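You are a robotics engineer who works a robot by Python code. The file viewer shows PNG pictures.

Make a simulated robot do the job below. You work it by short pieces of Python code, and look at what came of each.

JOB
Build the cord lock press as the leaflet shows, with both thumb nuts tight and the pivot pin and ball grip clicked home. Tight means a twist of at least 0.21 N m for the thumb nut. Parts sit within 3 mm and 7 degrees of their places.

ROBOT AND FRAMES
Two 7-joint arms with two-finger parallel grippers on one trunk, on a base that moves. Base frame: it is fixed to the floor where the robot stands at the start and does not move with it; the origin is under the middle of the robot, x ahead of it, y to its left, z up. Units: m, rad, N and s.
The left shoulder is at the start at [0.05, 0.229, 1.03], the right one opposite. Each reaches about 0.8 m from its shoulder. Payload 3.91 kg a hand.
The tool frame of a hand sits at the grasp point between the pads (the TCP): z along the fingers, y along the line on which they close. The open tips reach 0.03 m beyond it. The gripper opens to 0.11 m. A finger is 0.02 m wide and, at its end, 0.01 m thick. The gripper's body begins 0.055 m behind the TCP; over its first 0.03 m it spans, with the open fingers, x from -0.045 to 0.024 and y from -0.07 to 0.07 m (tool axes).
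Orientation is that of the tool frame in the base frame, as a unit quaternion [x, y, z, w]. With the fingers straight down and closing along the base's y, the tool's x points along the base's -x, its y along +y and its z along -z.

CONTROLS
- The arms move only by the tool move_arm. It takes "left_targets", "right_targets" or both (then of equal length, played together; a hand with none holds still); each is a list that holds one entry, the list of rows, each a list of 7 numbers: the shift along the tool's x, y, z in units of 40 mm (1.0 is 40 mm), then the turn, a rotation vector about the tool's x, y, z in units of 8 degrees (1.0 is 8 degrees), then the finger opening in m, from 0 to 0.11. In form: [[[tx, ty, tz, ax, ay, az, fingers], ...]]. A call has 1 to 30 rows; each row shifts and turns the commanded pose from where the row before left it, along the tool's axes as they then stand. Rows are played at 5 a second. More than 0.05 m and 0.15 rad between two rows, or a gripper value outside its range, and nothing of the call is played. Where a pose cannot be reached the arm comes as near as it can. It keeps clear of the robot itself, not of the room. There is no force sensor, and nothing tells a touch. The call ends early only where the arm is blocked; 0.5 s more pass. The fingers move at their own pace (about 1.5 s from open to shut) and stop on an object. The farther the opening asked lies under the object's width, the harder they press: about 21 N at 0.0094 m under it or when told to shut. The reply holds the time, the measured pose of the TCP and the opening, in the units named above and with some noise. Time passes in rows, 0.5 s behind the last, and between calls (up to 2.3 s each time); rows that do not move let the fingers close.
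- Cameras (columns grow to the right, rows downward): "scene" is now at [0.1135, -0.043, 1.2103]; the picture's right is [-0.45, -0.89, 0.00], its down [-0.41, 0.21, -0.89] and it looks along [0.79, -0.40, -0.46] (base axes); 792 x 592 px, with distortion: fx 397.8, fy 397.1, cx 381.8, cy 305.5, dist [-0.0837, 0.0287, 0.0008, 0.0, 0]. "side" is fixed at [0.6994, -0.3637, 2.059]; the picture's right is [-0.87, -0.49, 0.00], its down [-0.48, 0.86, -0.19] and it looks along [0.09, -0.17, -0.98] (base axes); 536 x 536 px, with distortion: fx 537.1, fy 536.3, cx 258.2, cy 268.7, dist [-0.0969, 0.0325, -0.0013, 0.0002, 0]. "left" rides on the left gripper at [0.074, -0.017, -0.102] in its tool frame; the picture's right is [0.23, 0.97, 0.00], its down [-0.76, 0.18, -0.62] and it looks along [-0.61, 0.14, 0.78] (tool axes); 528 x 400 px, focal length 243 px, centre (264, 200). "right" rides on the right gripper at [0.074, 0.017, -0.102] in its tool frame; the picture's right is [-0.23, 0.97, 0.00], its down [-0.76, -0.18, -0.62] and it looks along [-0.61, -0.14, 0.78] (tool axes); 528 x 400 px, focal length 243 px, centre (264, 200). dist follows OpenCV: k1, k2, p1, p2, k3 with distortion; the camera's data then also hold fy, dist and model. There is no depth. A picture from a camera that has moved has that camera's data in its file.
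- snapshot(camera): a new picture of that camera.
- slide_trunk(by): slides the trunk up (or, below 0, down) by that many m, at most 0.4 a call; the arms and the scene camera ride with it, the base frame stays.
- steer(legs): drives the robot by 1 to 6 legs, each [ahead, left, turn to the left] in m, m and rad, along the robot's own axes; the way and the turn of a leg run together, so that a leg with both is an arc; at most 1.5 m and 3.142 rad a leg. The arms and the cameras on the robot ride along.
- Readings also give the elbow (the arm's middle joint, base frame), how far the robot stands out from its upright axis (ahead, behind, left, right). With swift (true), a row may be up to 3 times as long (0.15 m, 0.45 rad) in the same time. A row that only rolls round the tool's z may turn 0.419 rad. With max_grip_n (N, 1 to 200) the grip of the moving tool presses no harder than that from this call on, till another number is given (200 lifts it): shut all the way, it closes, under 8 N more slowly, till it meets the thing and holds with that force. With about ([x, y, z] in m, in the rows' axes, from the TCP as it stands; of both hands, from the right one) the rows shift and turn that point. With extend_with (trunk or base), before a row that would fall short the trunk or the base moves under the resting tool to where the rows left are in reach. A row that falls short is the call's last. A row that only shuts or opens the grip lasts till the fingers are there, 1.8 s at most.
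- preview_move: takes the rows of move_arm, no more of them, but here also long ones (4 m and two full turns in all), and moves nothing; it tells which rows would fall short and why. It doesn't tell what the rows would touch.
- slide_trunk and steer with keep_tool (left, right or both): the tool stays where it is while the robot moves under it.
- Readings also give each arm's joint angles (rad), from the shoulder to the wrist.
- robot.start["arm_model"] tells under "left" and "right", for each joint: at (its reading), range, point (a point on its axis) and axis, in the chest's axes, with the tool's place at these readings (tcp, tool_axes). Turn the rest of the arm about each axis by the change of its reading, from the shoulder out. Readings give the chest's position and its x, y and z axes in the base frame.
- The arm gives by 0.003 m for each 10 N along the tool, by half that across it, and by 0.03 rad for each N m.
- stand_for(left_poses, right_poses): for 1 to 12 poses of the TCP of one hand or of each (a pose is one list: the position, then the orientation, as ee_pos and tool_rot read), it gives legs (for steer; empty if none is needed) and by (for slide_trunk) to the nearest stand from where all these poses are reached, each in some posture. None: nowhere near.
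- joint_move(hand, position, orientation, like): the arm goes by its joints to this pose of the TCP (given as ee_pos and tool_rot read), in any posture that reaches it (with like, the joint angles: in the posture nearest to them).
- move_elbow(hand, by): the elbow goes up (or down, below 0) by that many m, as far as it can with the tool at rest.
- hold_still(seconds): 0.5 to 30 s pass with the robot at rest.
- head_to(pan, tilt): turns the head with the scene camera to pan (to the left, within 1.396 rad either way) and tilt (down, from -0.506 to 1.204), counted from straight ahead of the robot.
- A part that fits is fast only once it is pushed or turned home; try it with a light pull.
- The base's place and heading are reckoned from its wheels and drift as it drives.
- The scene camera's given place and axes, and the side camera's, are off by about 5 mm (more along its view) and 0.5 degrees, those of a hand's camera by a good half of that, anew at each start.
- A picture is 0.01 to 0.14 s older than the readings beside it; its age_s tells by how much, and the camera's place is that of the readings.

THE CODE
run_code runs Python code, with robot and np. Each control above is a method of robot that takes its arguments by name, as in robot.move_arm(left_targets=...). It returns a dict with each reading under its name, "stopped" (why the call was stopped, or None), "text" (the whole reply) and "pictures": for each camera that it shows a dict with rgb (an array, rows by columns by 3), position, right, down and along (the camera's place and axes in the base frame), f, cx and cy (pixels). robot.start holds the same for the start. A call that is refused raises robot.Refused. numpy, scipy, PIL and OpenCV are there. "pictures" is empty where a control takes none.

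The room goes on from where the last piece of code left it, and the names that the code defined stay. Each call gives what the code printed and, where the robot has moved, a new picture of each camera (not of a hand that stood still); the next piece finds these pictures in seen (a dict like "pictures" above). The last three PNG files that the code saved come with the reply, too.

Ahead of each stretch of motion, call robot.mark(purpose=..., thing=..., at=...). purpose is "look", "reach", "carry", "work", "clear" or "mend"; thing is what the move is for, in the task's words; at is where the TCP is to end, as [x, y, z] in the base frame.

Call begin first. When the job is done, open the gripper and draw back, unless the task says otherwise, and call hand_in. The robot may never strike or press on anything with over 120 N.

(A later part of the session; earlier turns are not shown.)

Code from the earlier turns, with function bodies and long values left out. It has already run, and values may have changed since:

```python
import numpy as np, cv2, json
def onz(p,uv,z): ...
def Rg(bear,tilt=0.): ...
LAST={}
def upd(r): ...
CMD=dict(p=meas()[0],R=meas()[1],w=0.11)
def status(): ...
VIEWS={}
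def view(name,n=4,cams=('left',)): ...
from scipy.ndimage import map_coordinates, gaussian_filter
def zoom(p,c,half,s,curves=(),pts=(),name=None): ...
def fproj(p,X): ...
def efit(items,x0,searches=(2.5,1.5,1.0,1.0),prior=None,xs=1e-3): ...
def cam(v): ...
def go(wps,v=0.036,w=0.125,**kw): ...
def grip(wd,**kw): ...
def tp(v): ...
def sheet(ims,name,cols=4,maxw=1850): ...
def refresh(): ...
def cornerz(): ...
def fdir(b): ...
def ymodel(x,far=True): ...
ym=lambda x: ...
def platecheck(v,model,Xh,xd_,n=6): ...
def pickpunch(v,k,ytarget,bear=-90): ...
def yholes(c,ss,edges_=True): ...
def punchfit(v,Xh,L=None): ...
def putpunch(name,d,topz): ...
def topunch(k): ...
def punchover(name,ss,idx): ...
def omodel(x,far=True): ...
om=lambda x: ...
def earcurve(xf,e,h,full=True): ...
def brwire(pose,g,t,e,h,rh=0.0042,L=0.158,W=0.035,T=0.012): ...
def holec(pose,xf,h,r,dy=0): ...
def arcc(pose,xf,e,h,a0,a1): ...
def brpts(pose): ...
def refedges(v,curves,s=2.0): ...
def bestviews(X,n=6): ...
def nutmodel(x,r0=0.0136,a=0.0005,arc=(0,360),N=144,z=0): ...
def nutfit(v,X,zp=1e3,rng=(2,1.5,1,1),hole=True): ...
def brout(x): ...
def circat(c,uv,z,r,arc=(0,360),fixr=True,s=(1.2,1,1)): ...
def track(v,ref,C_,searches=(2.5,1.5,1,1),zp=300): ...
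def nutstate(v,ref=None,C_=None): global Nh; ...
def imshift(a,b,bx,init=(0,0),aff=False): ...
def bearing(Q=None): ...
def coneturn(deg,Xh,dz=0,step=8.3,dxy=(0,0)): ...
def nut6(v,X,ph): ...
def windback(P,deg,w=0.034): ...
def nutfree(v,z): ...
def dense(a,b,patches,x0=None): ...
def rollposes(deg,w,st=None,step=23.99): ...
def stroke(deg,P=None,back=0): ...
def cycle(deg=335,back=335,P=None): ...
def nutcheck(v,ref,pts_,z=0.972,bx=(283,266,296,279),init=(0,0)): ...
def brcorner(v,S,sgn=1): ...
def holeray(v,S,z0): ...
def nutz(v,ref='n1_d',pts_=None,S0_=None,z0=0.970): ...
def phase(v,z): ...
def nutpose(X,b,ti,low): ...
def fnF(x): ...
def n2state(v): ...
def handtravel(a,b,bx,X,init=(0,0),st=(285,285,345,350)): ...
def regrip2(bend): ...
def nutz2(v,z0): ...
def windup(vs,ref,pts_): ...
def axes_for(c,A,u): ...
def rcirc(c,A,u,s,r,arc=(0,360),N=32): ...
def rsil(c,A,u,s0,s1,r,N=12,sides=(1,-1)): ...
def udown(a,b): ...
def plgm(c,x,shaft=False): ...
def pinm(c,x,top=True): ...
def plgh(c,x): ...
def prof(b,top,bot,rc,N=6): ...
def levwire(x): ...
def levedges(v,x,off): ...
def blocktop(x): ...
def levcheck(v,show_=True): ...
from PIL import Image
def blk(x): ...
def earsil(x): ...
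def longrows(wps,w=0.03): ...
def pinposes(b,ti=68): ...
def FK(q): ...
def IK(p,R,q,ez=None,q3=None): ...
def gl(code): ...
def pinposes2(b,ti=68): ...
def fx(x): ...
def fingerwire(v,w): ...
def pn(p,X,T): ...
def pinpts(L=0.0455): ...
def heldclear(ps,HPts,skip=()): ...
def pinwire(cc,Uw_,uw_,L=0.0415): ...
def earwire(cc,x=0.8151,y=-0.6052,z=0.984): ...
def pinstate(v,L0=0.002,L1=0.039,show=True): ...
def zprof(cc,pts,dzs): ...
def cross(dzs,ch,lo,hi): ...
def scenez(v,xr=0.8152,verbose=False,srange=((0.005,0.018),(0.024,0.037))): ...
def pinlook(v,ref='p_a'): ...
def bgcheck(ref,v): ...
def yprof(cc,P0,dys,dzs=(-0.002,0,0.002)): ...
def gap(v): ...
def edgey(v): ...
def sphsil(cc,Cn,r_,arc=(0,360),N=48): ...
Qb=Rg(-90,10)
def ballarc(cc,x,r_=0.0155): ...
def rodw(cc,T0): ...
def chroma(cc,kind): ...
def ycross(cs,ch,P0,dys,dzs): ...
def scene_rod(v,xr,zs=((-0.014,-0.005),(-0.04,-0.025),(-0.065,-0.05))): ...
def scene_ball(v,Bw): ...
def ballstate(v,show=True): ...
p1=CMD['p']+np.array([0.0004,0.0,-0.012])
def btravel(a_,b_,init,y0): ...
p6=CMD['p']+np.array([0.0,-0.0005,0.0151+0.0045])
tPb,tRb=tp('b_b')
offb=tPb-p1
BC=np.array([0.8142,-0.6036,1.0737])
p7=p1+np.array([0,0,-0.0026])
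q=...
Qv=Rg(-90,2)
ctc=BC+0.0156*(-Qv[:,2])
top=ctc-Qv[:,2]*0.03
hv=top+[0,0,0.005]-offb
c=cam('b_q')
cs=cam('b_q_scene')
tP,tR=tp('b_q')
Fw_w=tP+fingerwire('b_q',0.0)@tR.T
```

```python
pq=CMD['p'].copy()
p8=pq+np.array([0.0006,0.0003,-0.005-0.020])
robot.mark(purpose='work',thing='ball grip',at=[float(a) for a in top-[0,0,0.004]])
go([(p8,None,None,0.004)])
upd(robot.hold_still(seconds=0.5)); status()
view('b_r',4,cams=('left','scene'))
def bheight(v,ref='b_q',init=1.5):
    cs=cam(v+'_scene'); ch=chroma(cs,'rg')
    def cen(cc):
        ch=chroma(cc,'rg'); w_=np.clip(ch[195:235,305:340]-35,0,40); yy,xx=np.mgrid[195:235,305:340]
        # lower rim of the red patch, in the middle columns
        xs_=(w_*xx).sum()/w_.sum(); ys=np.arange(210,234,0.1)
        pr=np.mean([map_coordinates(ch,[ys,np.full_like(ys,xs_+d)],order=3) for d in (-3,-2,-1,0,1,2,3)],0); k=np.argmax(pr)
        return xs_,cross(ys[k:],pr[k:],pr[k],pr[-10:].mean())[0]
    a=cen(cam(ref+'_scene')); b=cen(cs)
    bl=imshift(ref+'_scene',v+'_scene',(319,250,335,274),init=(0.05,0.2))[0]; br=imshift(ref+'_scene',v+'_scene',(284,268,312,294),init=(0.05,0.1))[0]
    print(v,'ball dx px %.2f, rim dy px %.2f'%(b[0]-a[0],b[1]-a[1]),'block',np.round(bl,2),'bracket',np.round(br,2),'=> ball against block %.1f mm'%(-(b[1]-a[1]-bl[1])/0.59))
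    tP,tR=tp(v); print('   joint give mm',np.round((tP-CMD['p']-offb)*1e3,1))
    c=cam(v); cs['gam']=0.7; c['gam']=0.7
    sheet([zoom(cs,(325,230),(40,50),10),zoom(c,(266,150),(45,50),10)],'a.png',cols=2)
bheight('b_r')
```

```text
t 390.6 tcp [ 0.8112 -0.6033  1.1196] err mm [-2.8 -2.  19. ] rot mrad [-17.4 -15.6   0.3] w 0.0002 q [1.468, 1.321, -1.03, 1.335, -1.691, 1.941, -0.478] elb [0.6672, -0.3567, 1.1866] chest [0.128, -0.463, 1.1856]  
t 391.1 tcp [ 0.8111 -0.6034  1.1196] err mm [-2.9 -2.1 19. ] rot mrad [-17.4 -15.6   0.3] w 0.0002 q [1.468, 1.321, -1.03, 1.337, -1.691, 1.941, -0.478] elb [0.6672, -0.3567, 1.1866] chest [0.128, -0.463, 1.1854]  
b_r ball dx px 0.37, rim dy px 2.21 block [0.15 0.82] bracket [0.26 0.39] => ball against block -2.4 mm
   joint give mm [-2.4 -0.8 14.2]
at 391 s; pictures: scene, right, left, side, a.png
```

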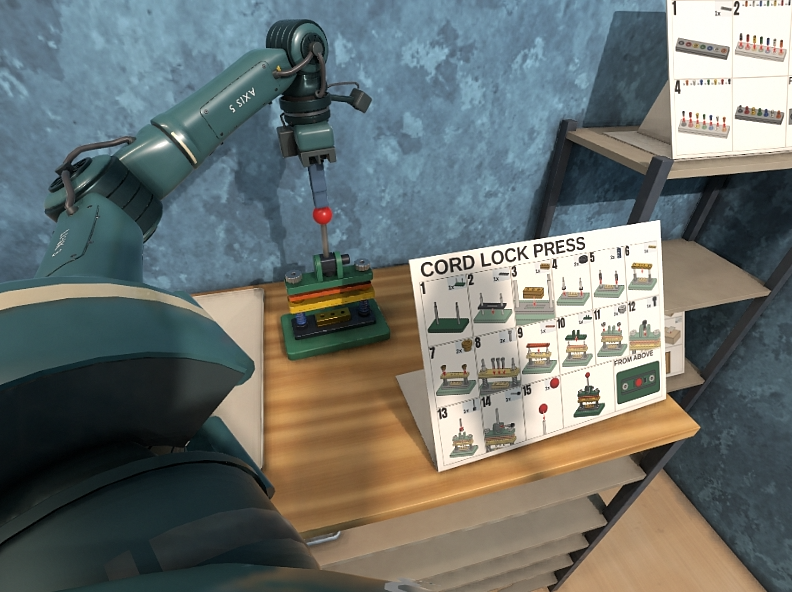

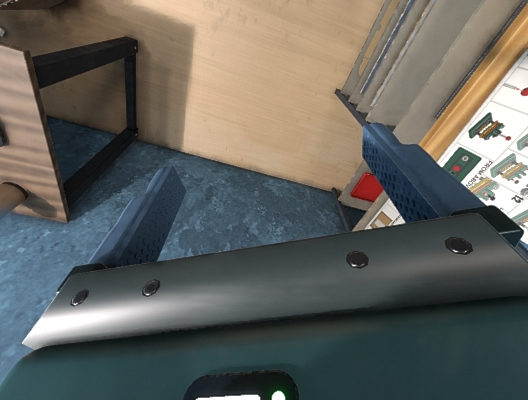

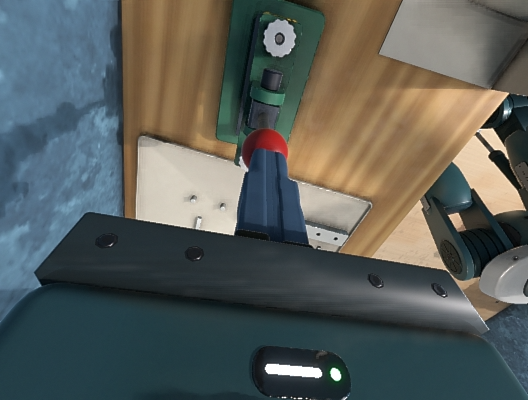

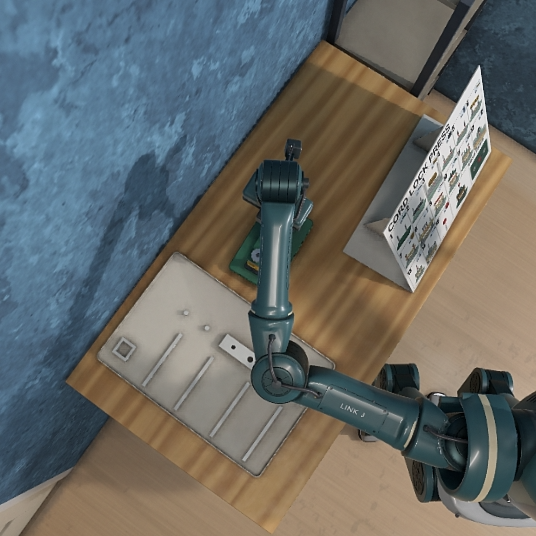

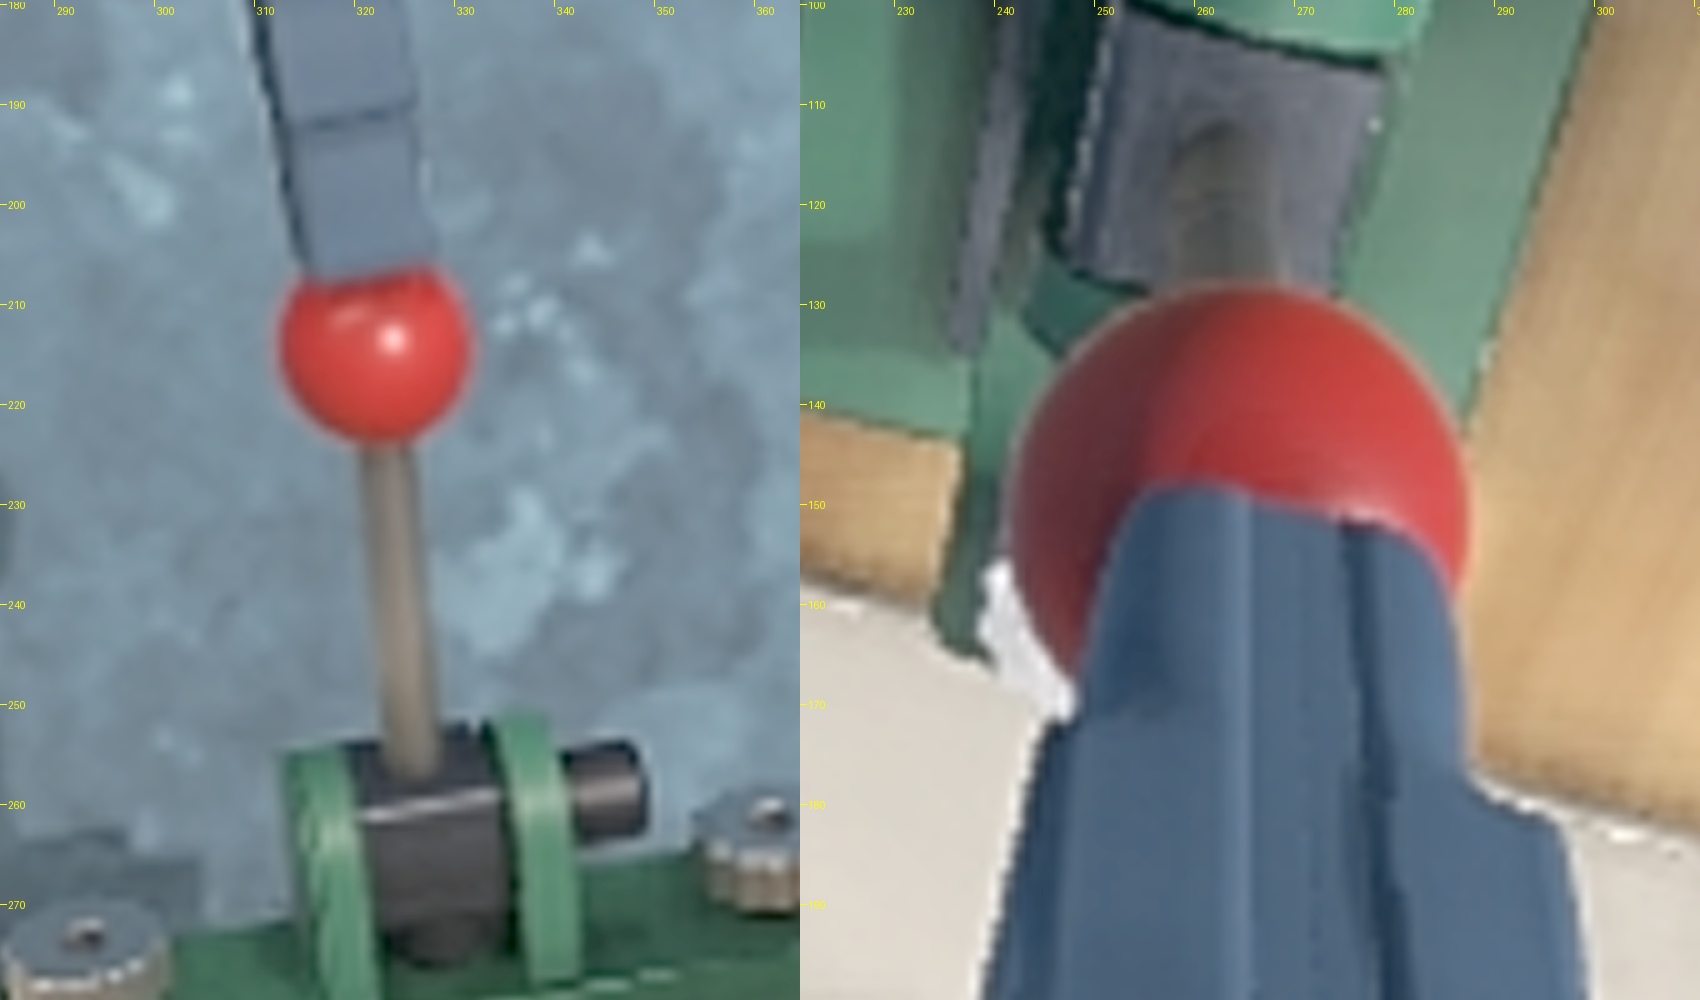

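```python
p9=CMD['p']+np.array([0.0003,0.0002,-0.006])
go([(p9,None,None,0.003)])
upd(robot.hold_still(seconds=0.5)); status()
view('b_s',4,cams=('left','scene'))
bheight('b_s')
```

```text
t 392.0 tcp [ 0.8108 -0.6031  1.1194] err mm [-3.5 -2.  24.8] rot mrad [-25.9 -21.2   0.4] w 0.0002 q [1.463, 1.328, -1.026, 1.34, -1.689, 1.93, -0.478] elb [0.6656, -0.3559, 1.1861] chest [0.129, -0.4625, 1.1845]  
t 392.5 tcp [ 0.8115 -0.6028  1.1195] err mm [-2.8 -1.7 24.9] rot mrad [-25.9 -21.3  -2.5] w 0.0002 q [1.463, 1.328, -1.026, 1.342, -1.688, 1.93, -0.478] elb [0.6656, -0.3559, 1.1861] chest [0.1289, -0.4625, 1.1844]  
b_s ball dx px 0.44, rim dy px 2.56 block [0.16 0.99] bracket [0.38 0.55] => ball against block -2.6 mm
   joint give mm [-2.7 -0.5 17.8]
at 393 s; pictures: scene, side, a.png
```

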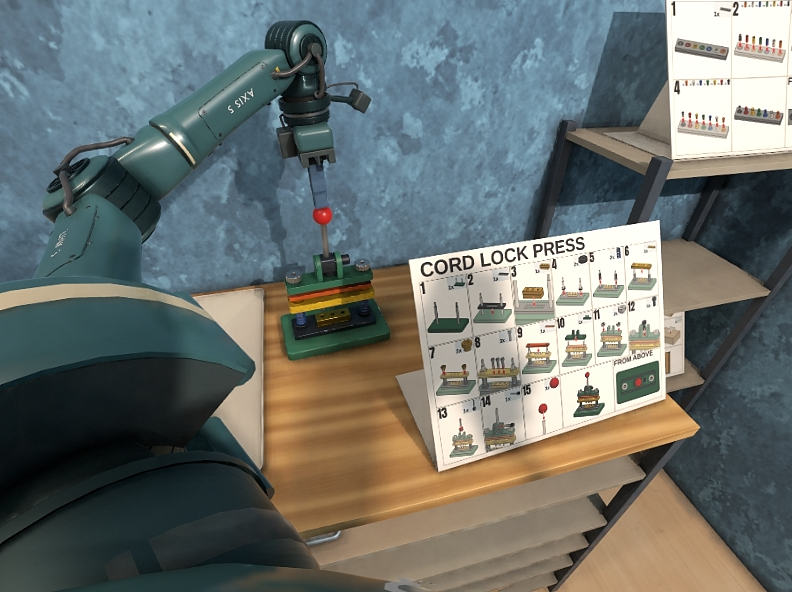

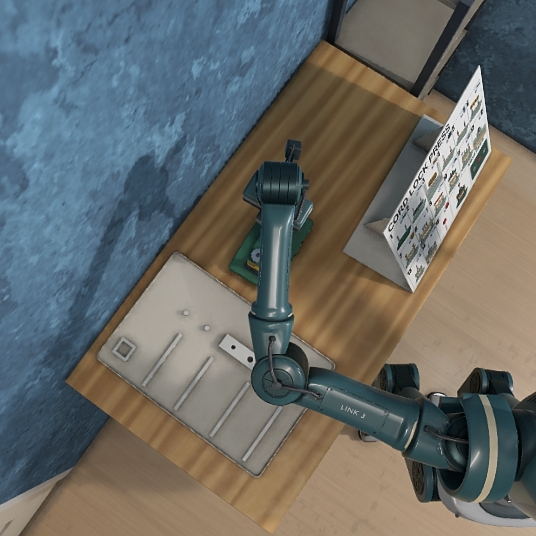

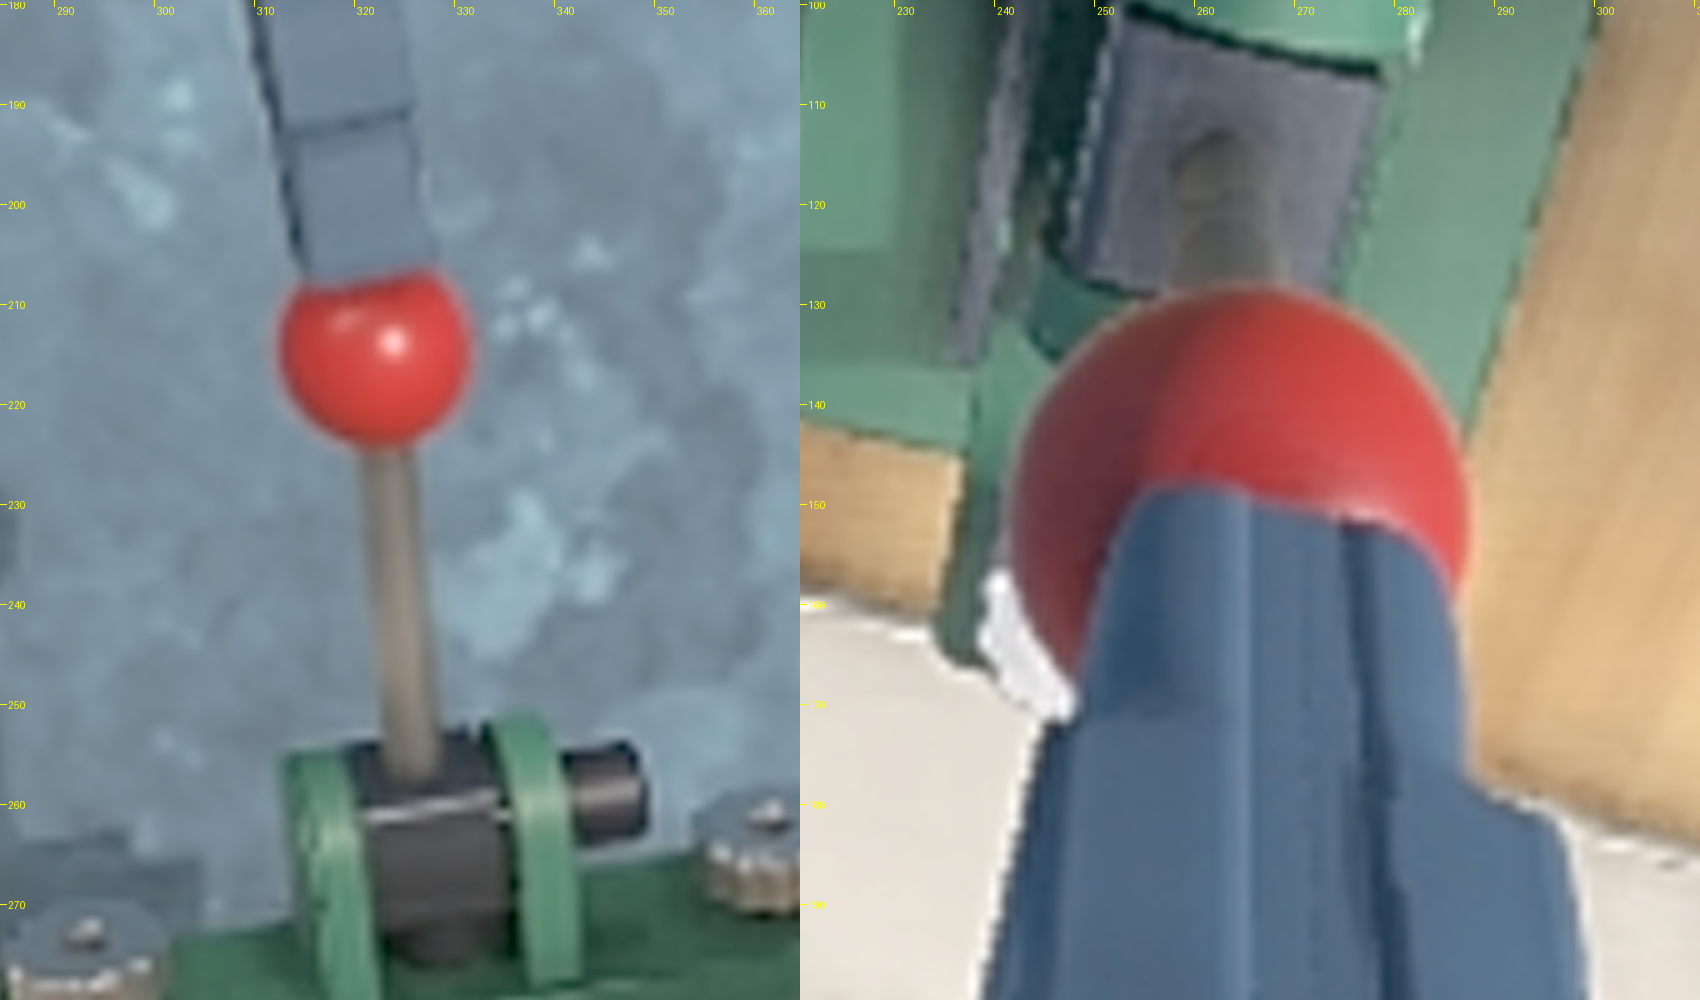

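```python
print([k for k in VIEWS.keys()][:40])
cs=cam('b_q_scene')
# leaflet plane: top edge x 0.617 z 1.085, bottom edge on the table
bl=onz(cs,np.array([440.,471.]),0.82); print(bl)
nrm=np.cross(np.array([0,1.0,0]),np.array([0.617,0,1.085])-np.array([bl[0],0,0.82])); nrm/=np.linalg.norm(nrm)
def onleaf(cc,uv):
    a=onz(cc,np.array(uv,float),0.9); o=np.array(cc['position']); d=a-o; t=((bl-o)@nrm)/(d@nrm); return o+t*d
FIN=onleaf(cs,(592,395)); print(FIN)
_=bestviews(FIN,10)
```

```text
['w1', 'w1_scene', 'w2', 'S0', 'D0', 'L0', 'R0', 'w2_scene', 'g_pre', 'g_closed', 'g_hov', 'g_hov_scene', 'g_mid', 'g_mid_scene', 'g_low', 'g_low_scene', 'g_rel', 'd_hov', 'd_closed', 'd_over', 'd_over_scene', 'd_rel', 'd_rel_scene', 's2_hov', 's2_closed', 's2_over', 's2_stud', 's2_sh', 's2_rel', 's1_hov', 's1_closed', 's1_stud', 's1_low', 'r2_hov', 'r2_closed', 'r2_stud', 'r2_low', 'r2_rel', 'r1_hov', 'r1_closed']
[ 0.4762 -0.6836  0.82  ]
[ 0.4974 -0.952   0.8599]
[(565, 'w2_scene'), (564, 'w1_scene'), (563, 'n2_up_scene'), (563, 'g_low_scene'), (563, 'g_mid_scene'), (563, 'n2_i_scene'), (563, 'l_up_scene'), (563, 'l_lo_scene'), (563, 'g_hov_scene'), (563, 'n2_g_scene'), (563, 'l_e_scene'), (563, 'l_r_scene'), (563, 'l_s_scene'), (563, 'l_t_scene'), (562, 'l_hov_scene'), (562, 'b1_hov_scene')]
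at 393 s; pictures: none, as the robot has not moved
```

```python
eu=np.array([0,-1.0,0]); ev=np.array([bl[0]-0.617,0,0.82-1.085]); ev/=np.linalg.norm(ev)
c14=onleaf(cs,(502,433)); c13=onleaf(cs,(462,440)); c15=onleaf(cs,(545,418))
def rectify(cc,Cn,hw,hh,res):
    us=np.arange(-hw,hw,res); vs=np.arange(-hh,hh,res); UU,VV=np.meshgrid(us,vs)
    uv=fproj(cc,Cn+UU.reshape(-1,1)*eu+VV.reshape(-1,1)*ev).reshape(len(vs),len(us),2).astype(np.float32)
    return cv2.remap(np.asarray(cc['f32'],np.float32),uv[...,0],uv[...,1],cv2.INTER_LANCZOS4)
names=[k for k in VIEWS if k.endswith('_scene')]; print(len(names))
def stack(Cn,hw,hh,res=0.00015):
    ref=rectify(cs,Cn,hw,hh,res); g0=ref.mean(2); acc=[]
    for n_ in names:
        im=rectify(cam(n_),Cn,hw,hh,res); Wm=np.eye(2,3,dtype=np.float32)
        try: cc_,Wm=cv2.findTransformECC(g0,im.mean(2),Wm,cv2.MOTION_TRANSLATION,(3,50,1e-5),None,5)
        except Exception: continue
        if cc_<0.95: continue
        im=cv2.warpAffine(im,Wm,im.shape[1::-1],flags=cv2.INTER_CUBIC+cv2.WARP_INVERSE_MAP,borderMode=cv2.BORDER_REPLICATE)
        acc.append(im*ref.mean()/im.mean())
    print('used',len(acc)); return np.mean(acc,0)
SF=stack(FIN,0.04,0.055); S13=stack(c13,0.04,0.055); S15=stack(c15,0.04,0.055)
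def sharp(im,s=7,a=1.2): return np.clip(im+a*(im-cv2.GaussianBlur(im,(0,0),s)),0,255).astype(np.uint8)
Image.fromarray(np.hstack([sharp(S13),sharp(S15),sharp(SF)])).save('a.png')
```

```text
91
used 91
used 91
used 91
at 393 s; pictures: a.png
```

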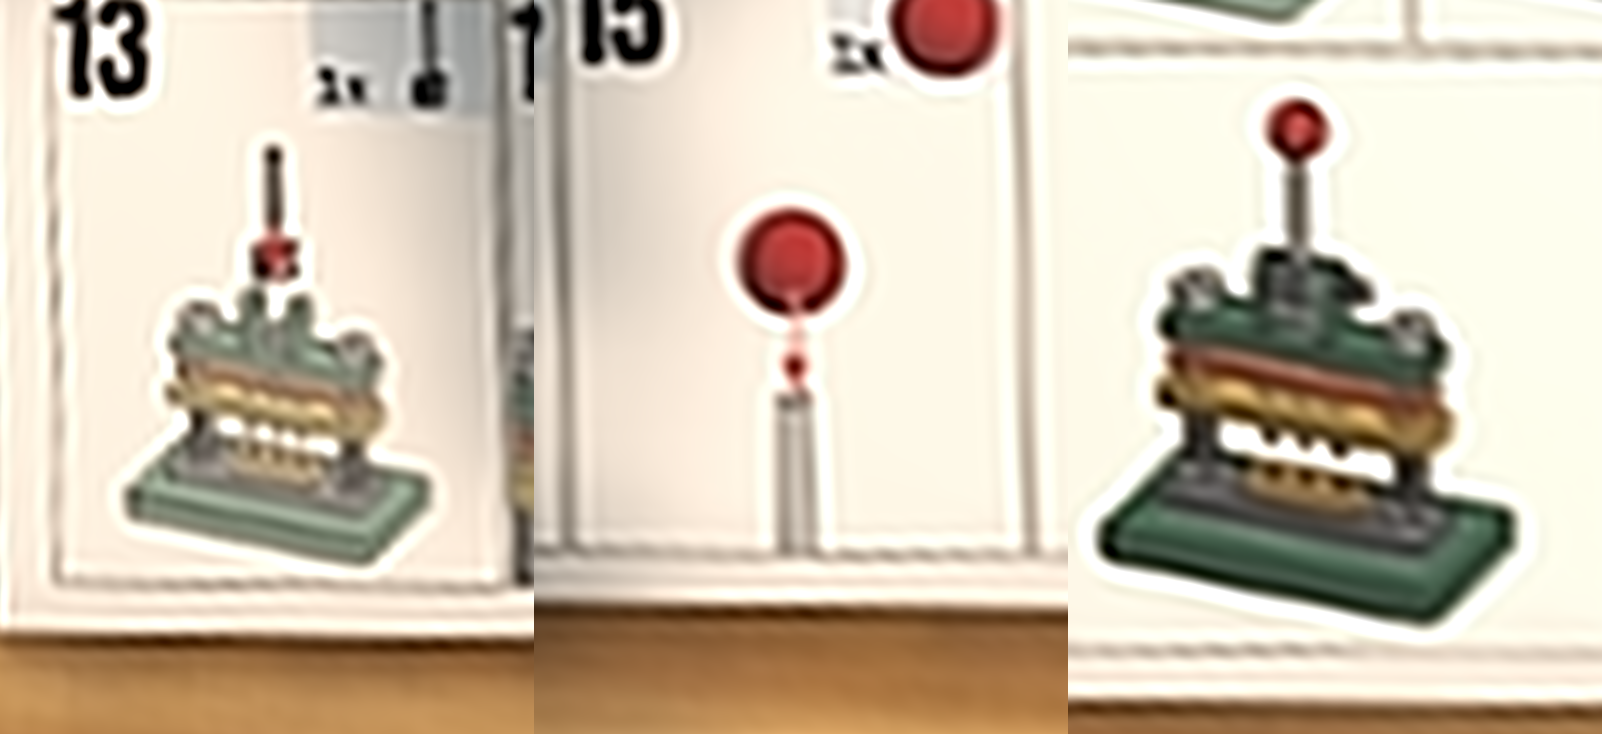

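```python
p10=pq+np.array([0.0003,0.0,-0.003])
robot.mark(purpose='work',thing='ball grip',at=[float(a) for a in p10])
go([(p10,None,None,0.006)])
upd(robot.hold_still(seconds=0.5)); status()
view('b_t',4,cams=('left','scene'))
bheight('b_t')
c=cam('b_t'); c0_=cam('b_q')
for nm_,cc in [('b_q',c0_),('b_t',c)]:
    res=efit([(cc,lambda x:sphsil(cc,x,0.0156,(170,375),40))],BC.copy(),(2,1,1),prior=lambda x:[(x[2]-1.074)*3000]); print(nm_,res[0],nutfit(nm_,np.array([0.8153,-0.6668,0.9704]),zp=3e4)[0][:3])
```

```text
t 394.2 tcp [ 0.814  -0.6026  1.1218] err mm [ 0.3 -1.  -0.8] rot mrad [ 3.8 -0.  -2.8] w 0.0002 q [1.484, 1.304, -1.026, 1.316, -1.703, 1.979, -0.483] elb [0.6693, -0.3672, 1.1891] chest [0.1334, -0.4648, 1.1849]  
t 394.7 tcp [ 0.814  -0.6027  1.1219] err mm [ 0.3 -1.1 -0.7] rot mrad [ 3.8 -0.  -2.8] w 0.0002 q [1.484, 1.304, -1.026, 1.316, -1.703, 1.979, -0.483] elb [0.6693, -0.3672, 1.1891] chest [0.1334, -0.4648, 1.1851]  
b_t ball dx px -0.07, rim dy px 0.67 block [0.05 0.07] bracket [ 0.01 -0.01] => ball against block -1.0 mm
   joint give mm [-0.2 -0.5  0.4]
b_q [ 0.8148 -0.6026  1.074 ] [ 0.8153 -0.6661  0.9704]
b_t [ 0.8144 -0.6038  1.074 ] [ 0.8149 -0.6672  0.9704]
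at 395 s; pictures: scene, right, left, side, a.png
```

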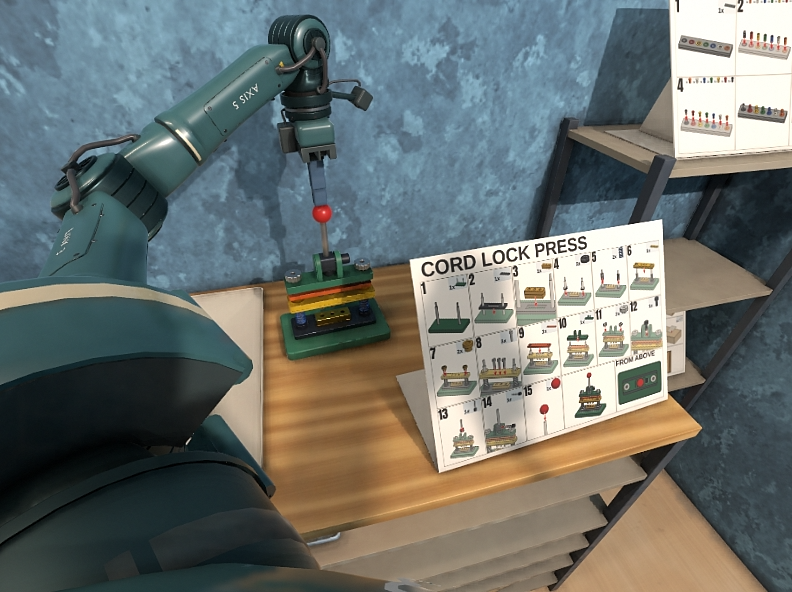

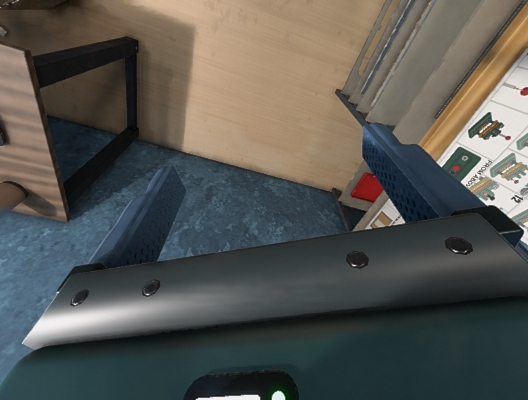

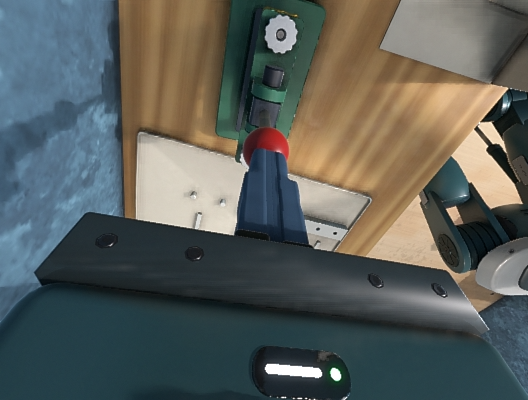

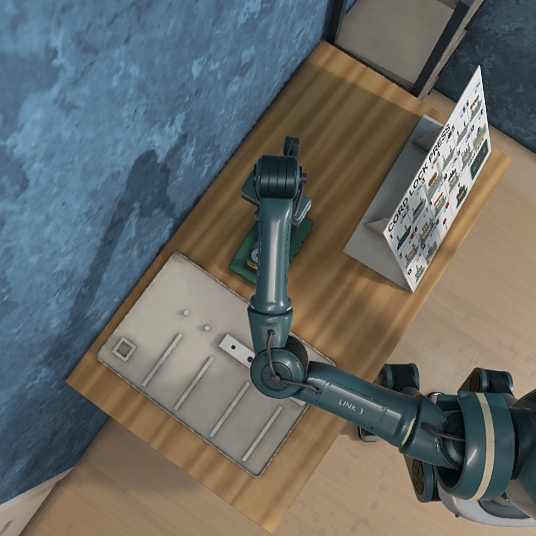

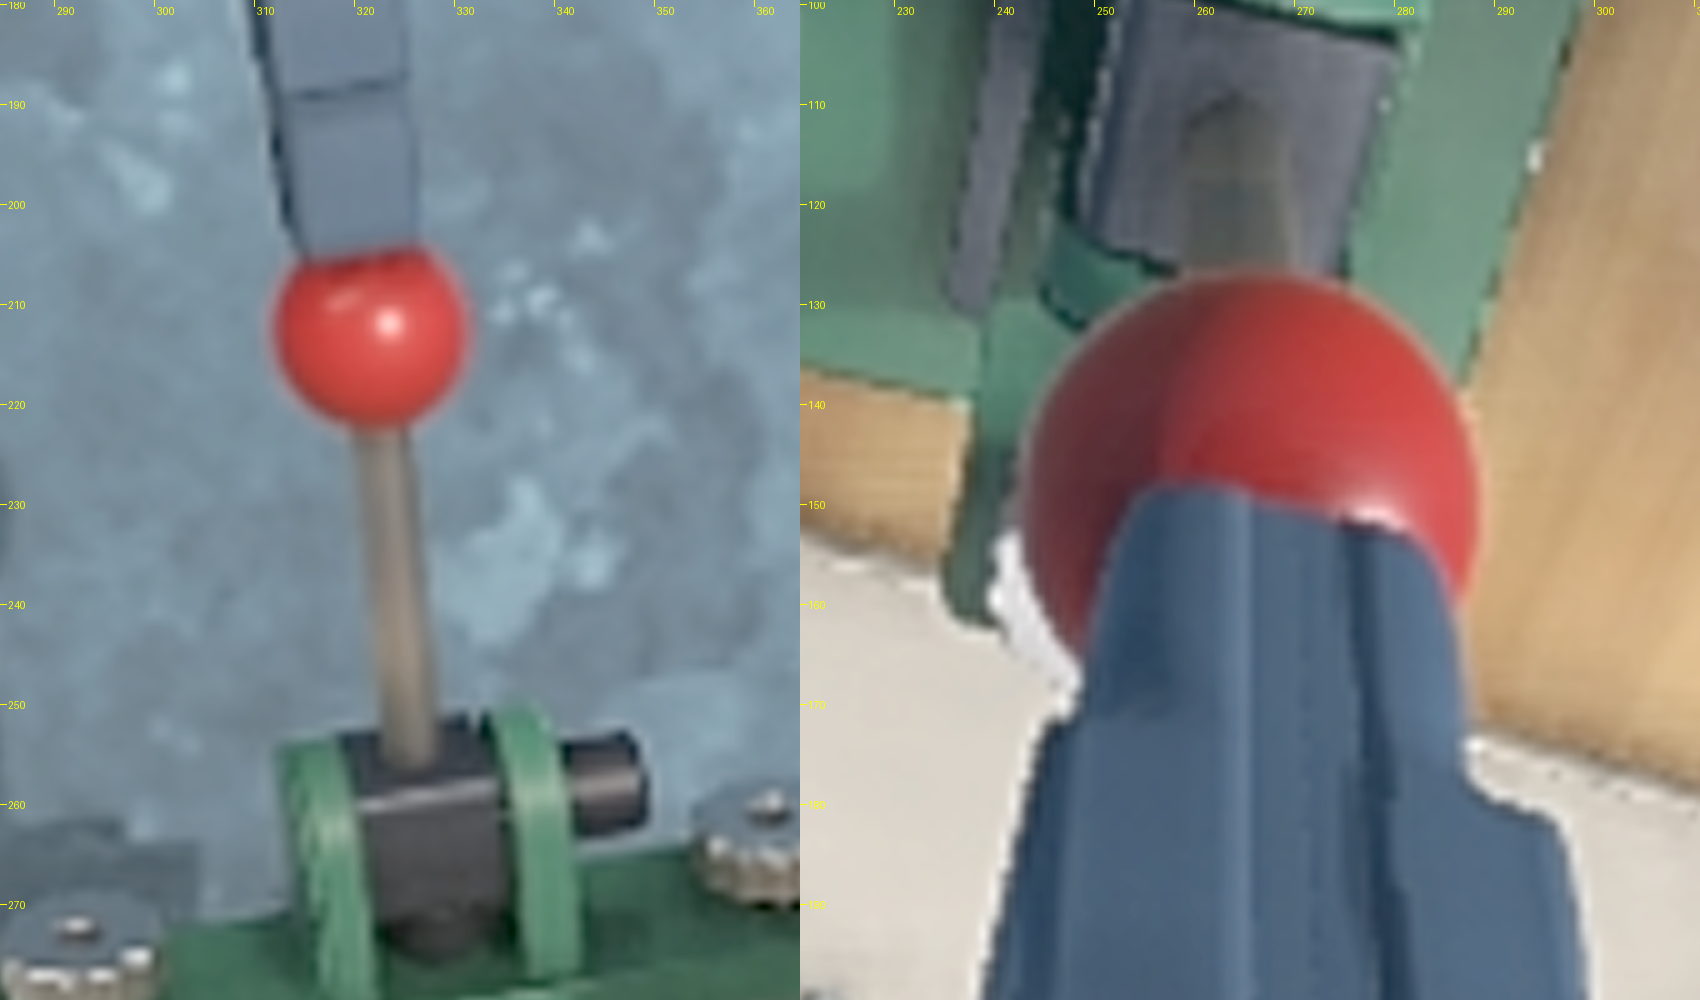

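```python
tP,tR=tp('b_t'); BC2=np.array([0.8144,-0.6036,1.073])
offv=tP-CMD['p']
g2=BC2-Qv[:,2]*0.021
robot.mark(purpose='reach',thing='ball grip',at=[float(a) for a in g2])
grip(0.040)
go([(g2-offv+[0,0,0.0005],None,None,0.010)])
r=robot.move_arm(left_targets=[[[0,0,0,0,0,0,0.0]]],max_grip_n=3); CMD['w']=0.0; upd(r); status()
upd(robot.hold_still(seconds=0.5)); status()
view('b_u',4,cams=('left','scene'))
c=cam('b_u'); cs=cam('b_u_scene'); cs['gam']=0.7; c['gam']=0.7
sheet([zoom(cs,(325,230),(40,50),10),zoom(c,(266,150),(45,50),10)],'a.png',cols=2)
```

```text
t 395.7 tcp [ 0.8139 -0.6028  1.1222] err mm [ 0.2 -1.2 -0.4] rot mrad [ 3.8 -0.  -2.8] w 0.0399 q [1.484, 1.302, -1.026, 1.314, -1.703, 1.979, -0.483] elb [0.6693, -0.3672, 1.1891] chest [0.1334, -0.4648, 1.1851]  
t 397.1 tcp [ 0.8146 -0.6029  1.0936] err mm [ 0.8 -1.  -1.9] rot mrad [ 3.8 -0.  -2.8] w 0.0399 q [1.414, 1.333, -1.042, 1.351, -1.679, 1.901, -0.473] elb [0.6666, -0.3553, 1.1809] chest [0.1334, -0.4647, 1.1851]  
t 398.1 tcp [ 0.8146 -0.6029  1.0937] err mm [ 0.8 -1.  -1.8] rot mrad [ 3.8 -0.  -2.8] w 0.0313 q [1.414, 1.333, -1.042, 1.351, -1.679, 1.901, -0.473] elb [0.6666, -0.3553, 1.1809] chest [0.1334, -0.4648, 1.1851]  
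t 398.6 tcp [ 0.8146 -0.6029  1.0937] err mm [ 0.8 -1.  -1.8] rot mrad [ 3.8 -0.  -2.8] w 0.0313 q [1.414, 1.333, -1.042, 1.349, -1.679, 1.901, -0.473] elb [0.6666, -0.3553, 1.1809] chest [0.1334, -0.4648, 1.1851]
at 399 s; pictures: scene, left, side, a.png
```

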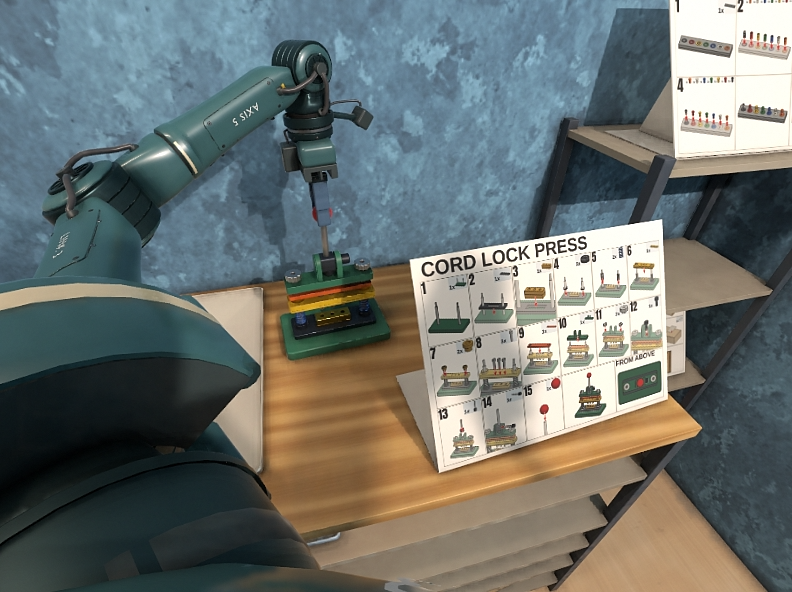

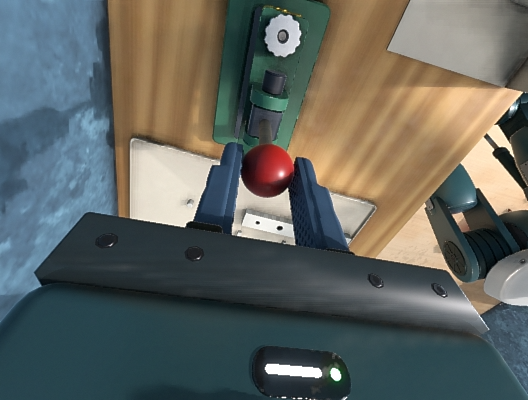

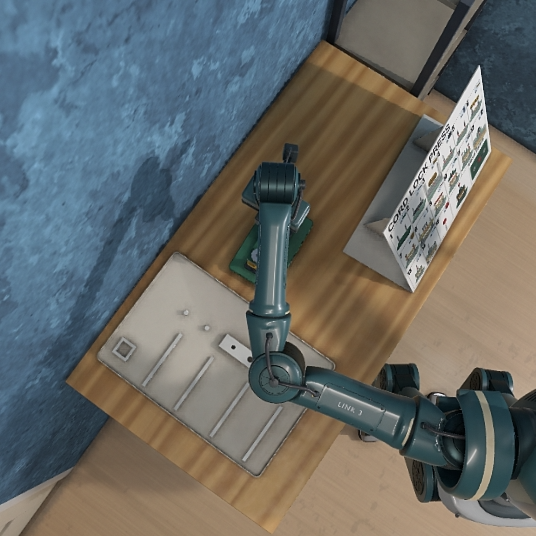

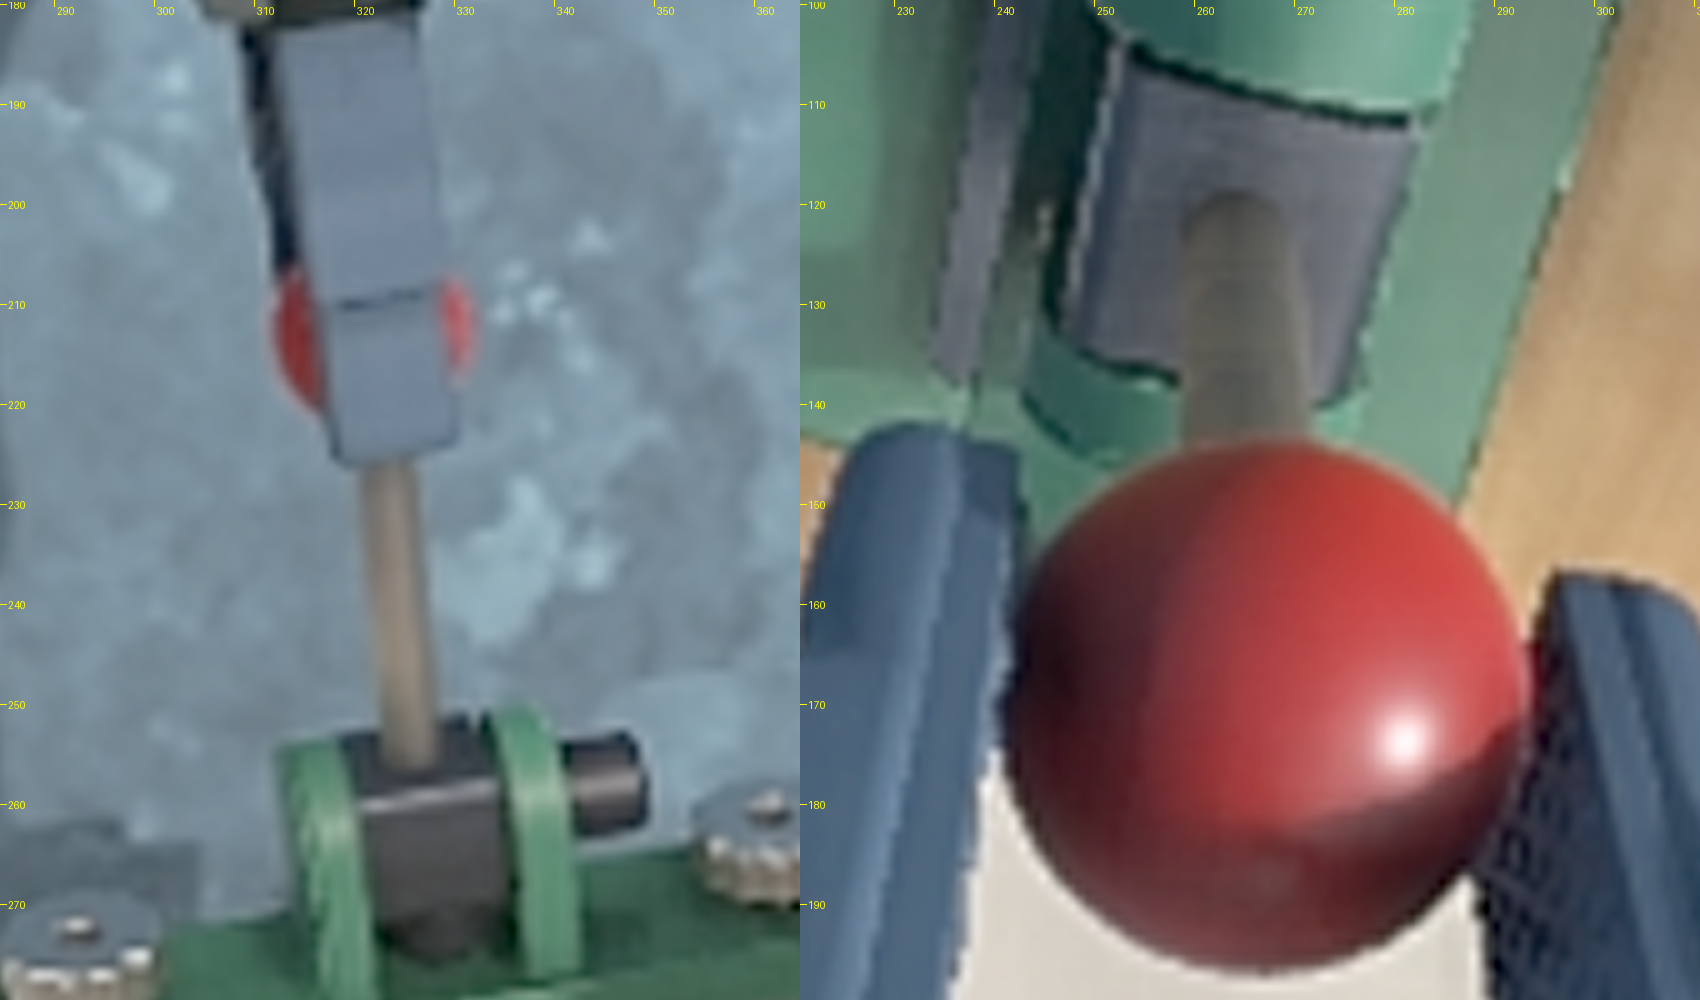

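```python
p11=CMD['p']+np.array([0,0,0.006])
robot.mark(purpose='work',thing='ball grip',at=[float(a) for a in p11])
go([(p11,None,None,0.003)])
upd(robot.hold_still(seconds=0.5)); status()
view('b_v',4,cams=('left','scene'))
c=cam('b_v'); cs=cam('b_v_scene'); cs['gam']=0.7; c['gam']=0.7
print('ball in hand px',imshift('b_u','b_v',(245,176,285,200),init=(0,-2))[0])
def redcen(v):
    ch=chroma(cam(v+'_scene'),'rg'); w_=np.clip(ch[195:232,305:317]-15,0,None); yy,xx=np.mgrid[195:232,305:317]; w2=np.clip(ch[195:232,326:338]-15,0,None)
    return round((w_*yy).sum()/w_.sum(),2),round((w2*yy).sum()/w2.sum(),2)
print(redcen('b_u'),redcen('b_v'),'block',imshift('b_u_scene','b_v_scene',(319,250,335,274),init=(0.05,-0.2))[0],'bracket',imshift('b_u_scene','b_v_scene',(284,268,312,294),init=(0.05,0.1))[0])
sheet([zoom(cs,(325,230),(40,50),10),zoom(c,(266,150),(45,50),10)],'a.png',cols=2)
```

```text
t 399.7 tcp [ 0.8153 -0.6049  1.0977] err mm [ 1.5 -3.  -3.8] rot mrad [ 3.8 -0.  -2.8] w 0.0316 q [1.424, 1.326, -1.038, 1.34, -1.686, 1.913, -0.476] elb [0.6663, -0.3578, 1.1833] chest [0.1338, -0.4648, 1.1851]  
t 400.2 tcp [ 0.8149 -0.6037  1.0983] err mm [ 1.1 -1.8 -3.2] rot mrad [ 3.8 -0.  -2.8] w 0.0316 q [1.424, 1.326, -1.038, 1.344, -1.684, 1.915, -0.475] elb [0.6663, -0.3578, 1.1833] chest [0.1338, -0.4648, 1.1851]  
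ball in hand px [-0.0155 -2.3407]
(np.float64(213.62), np.float64(211.74)) (np.float64(212.6), np.float64(210.42)) block [-0.0804 -0.6957] bracket [ 0.0188 -0.0181]
at 400 s; pictures: scene, left, side, a.png
```

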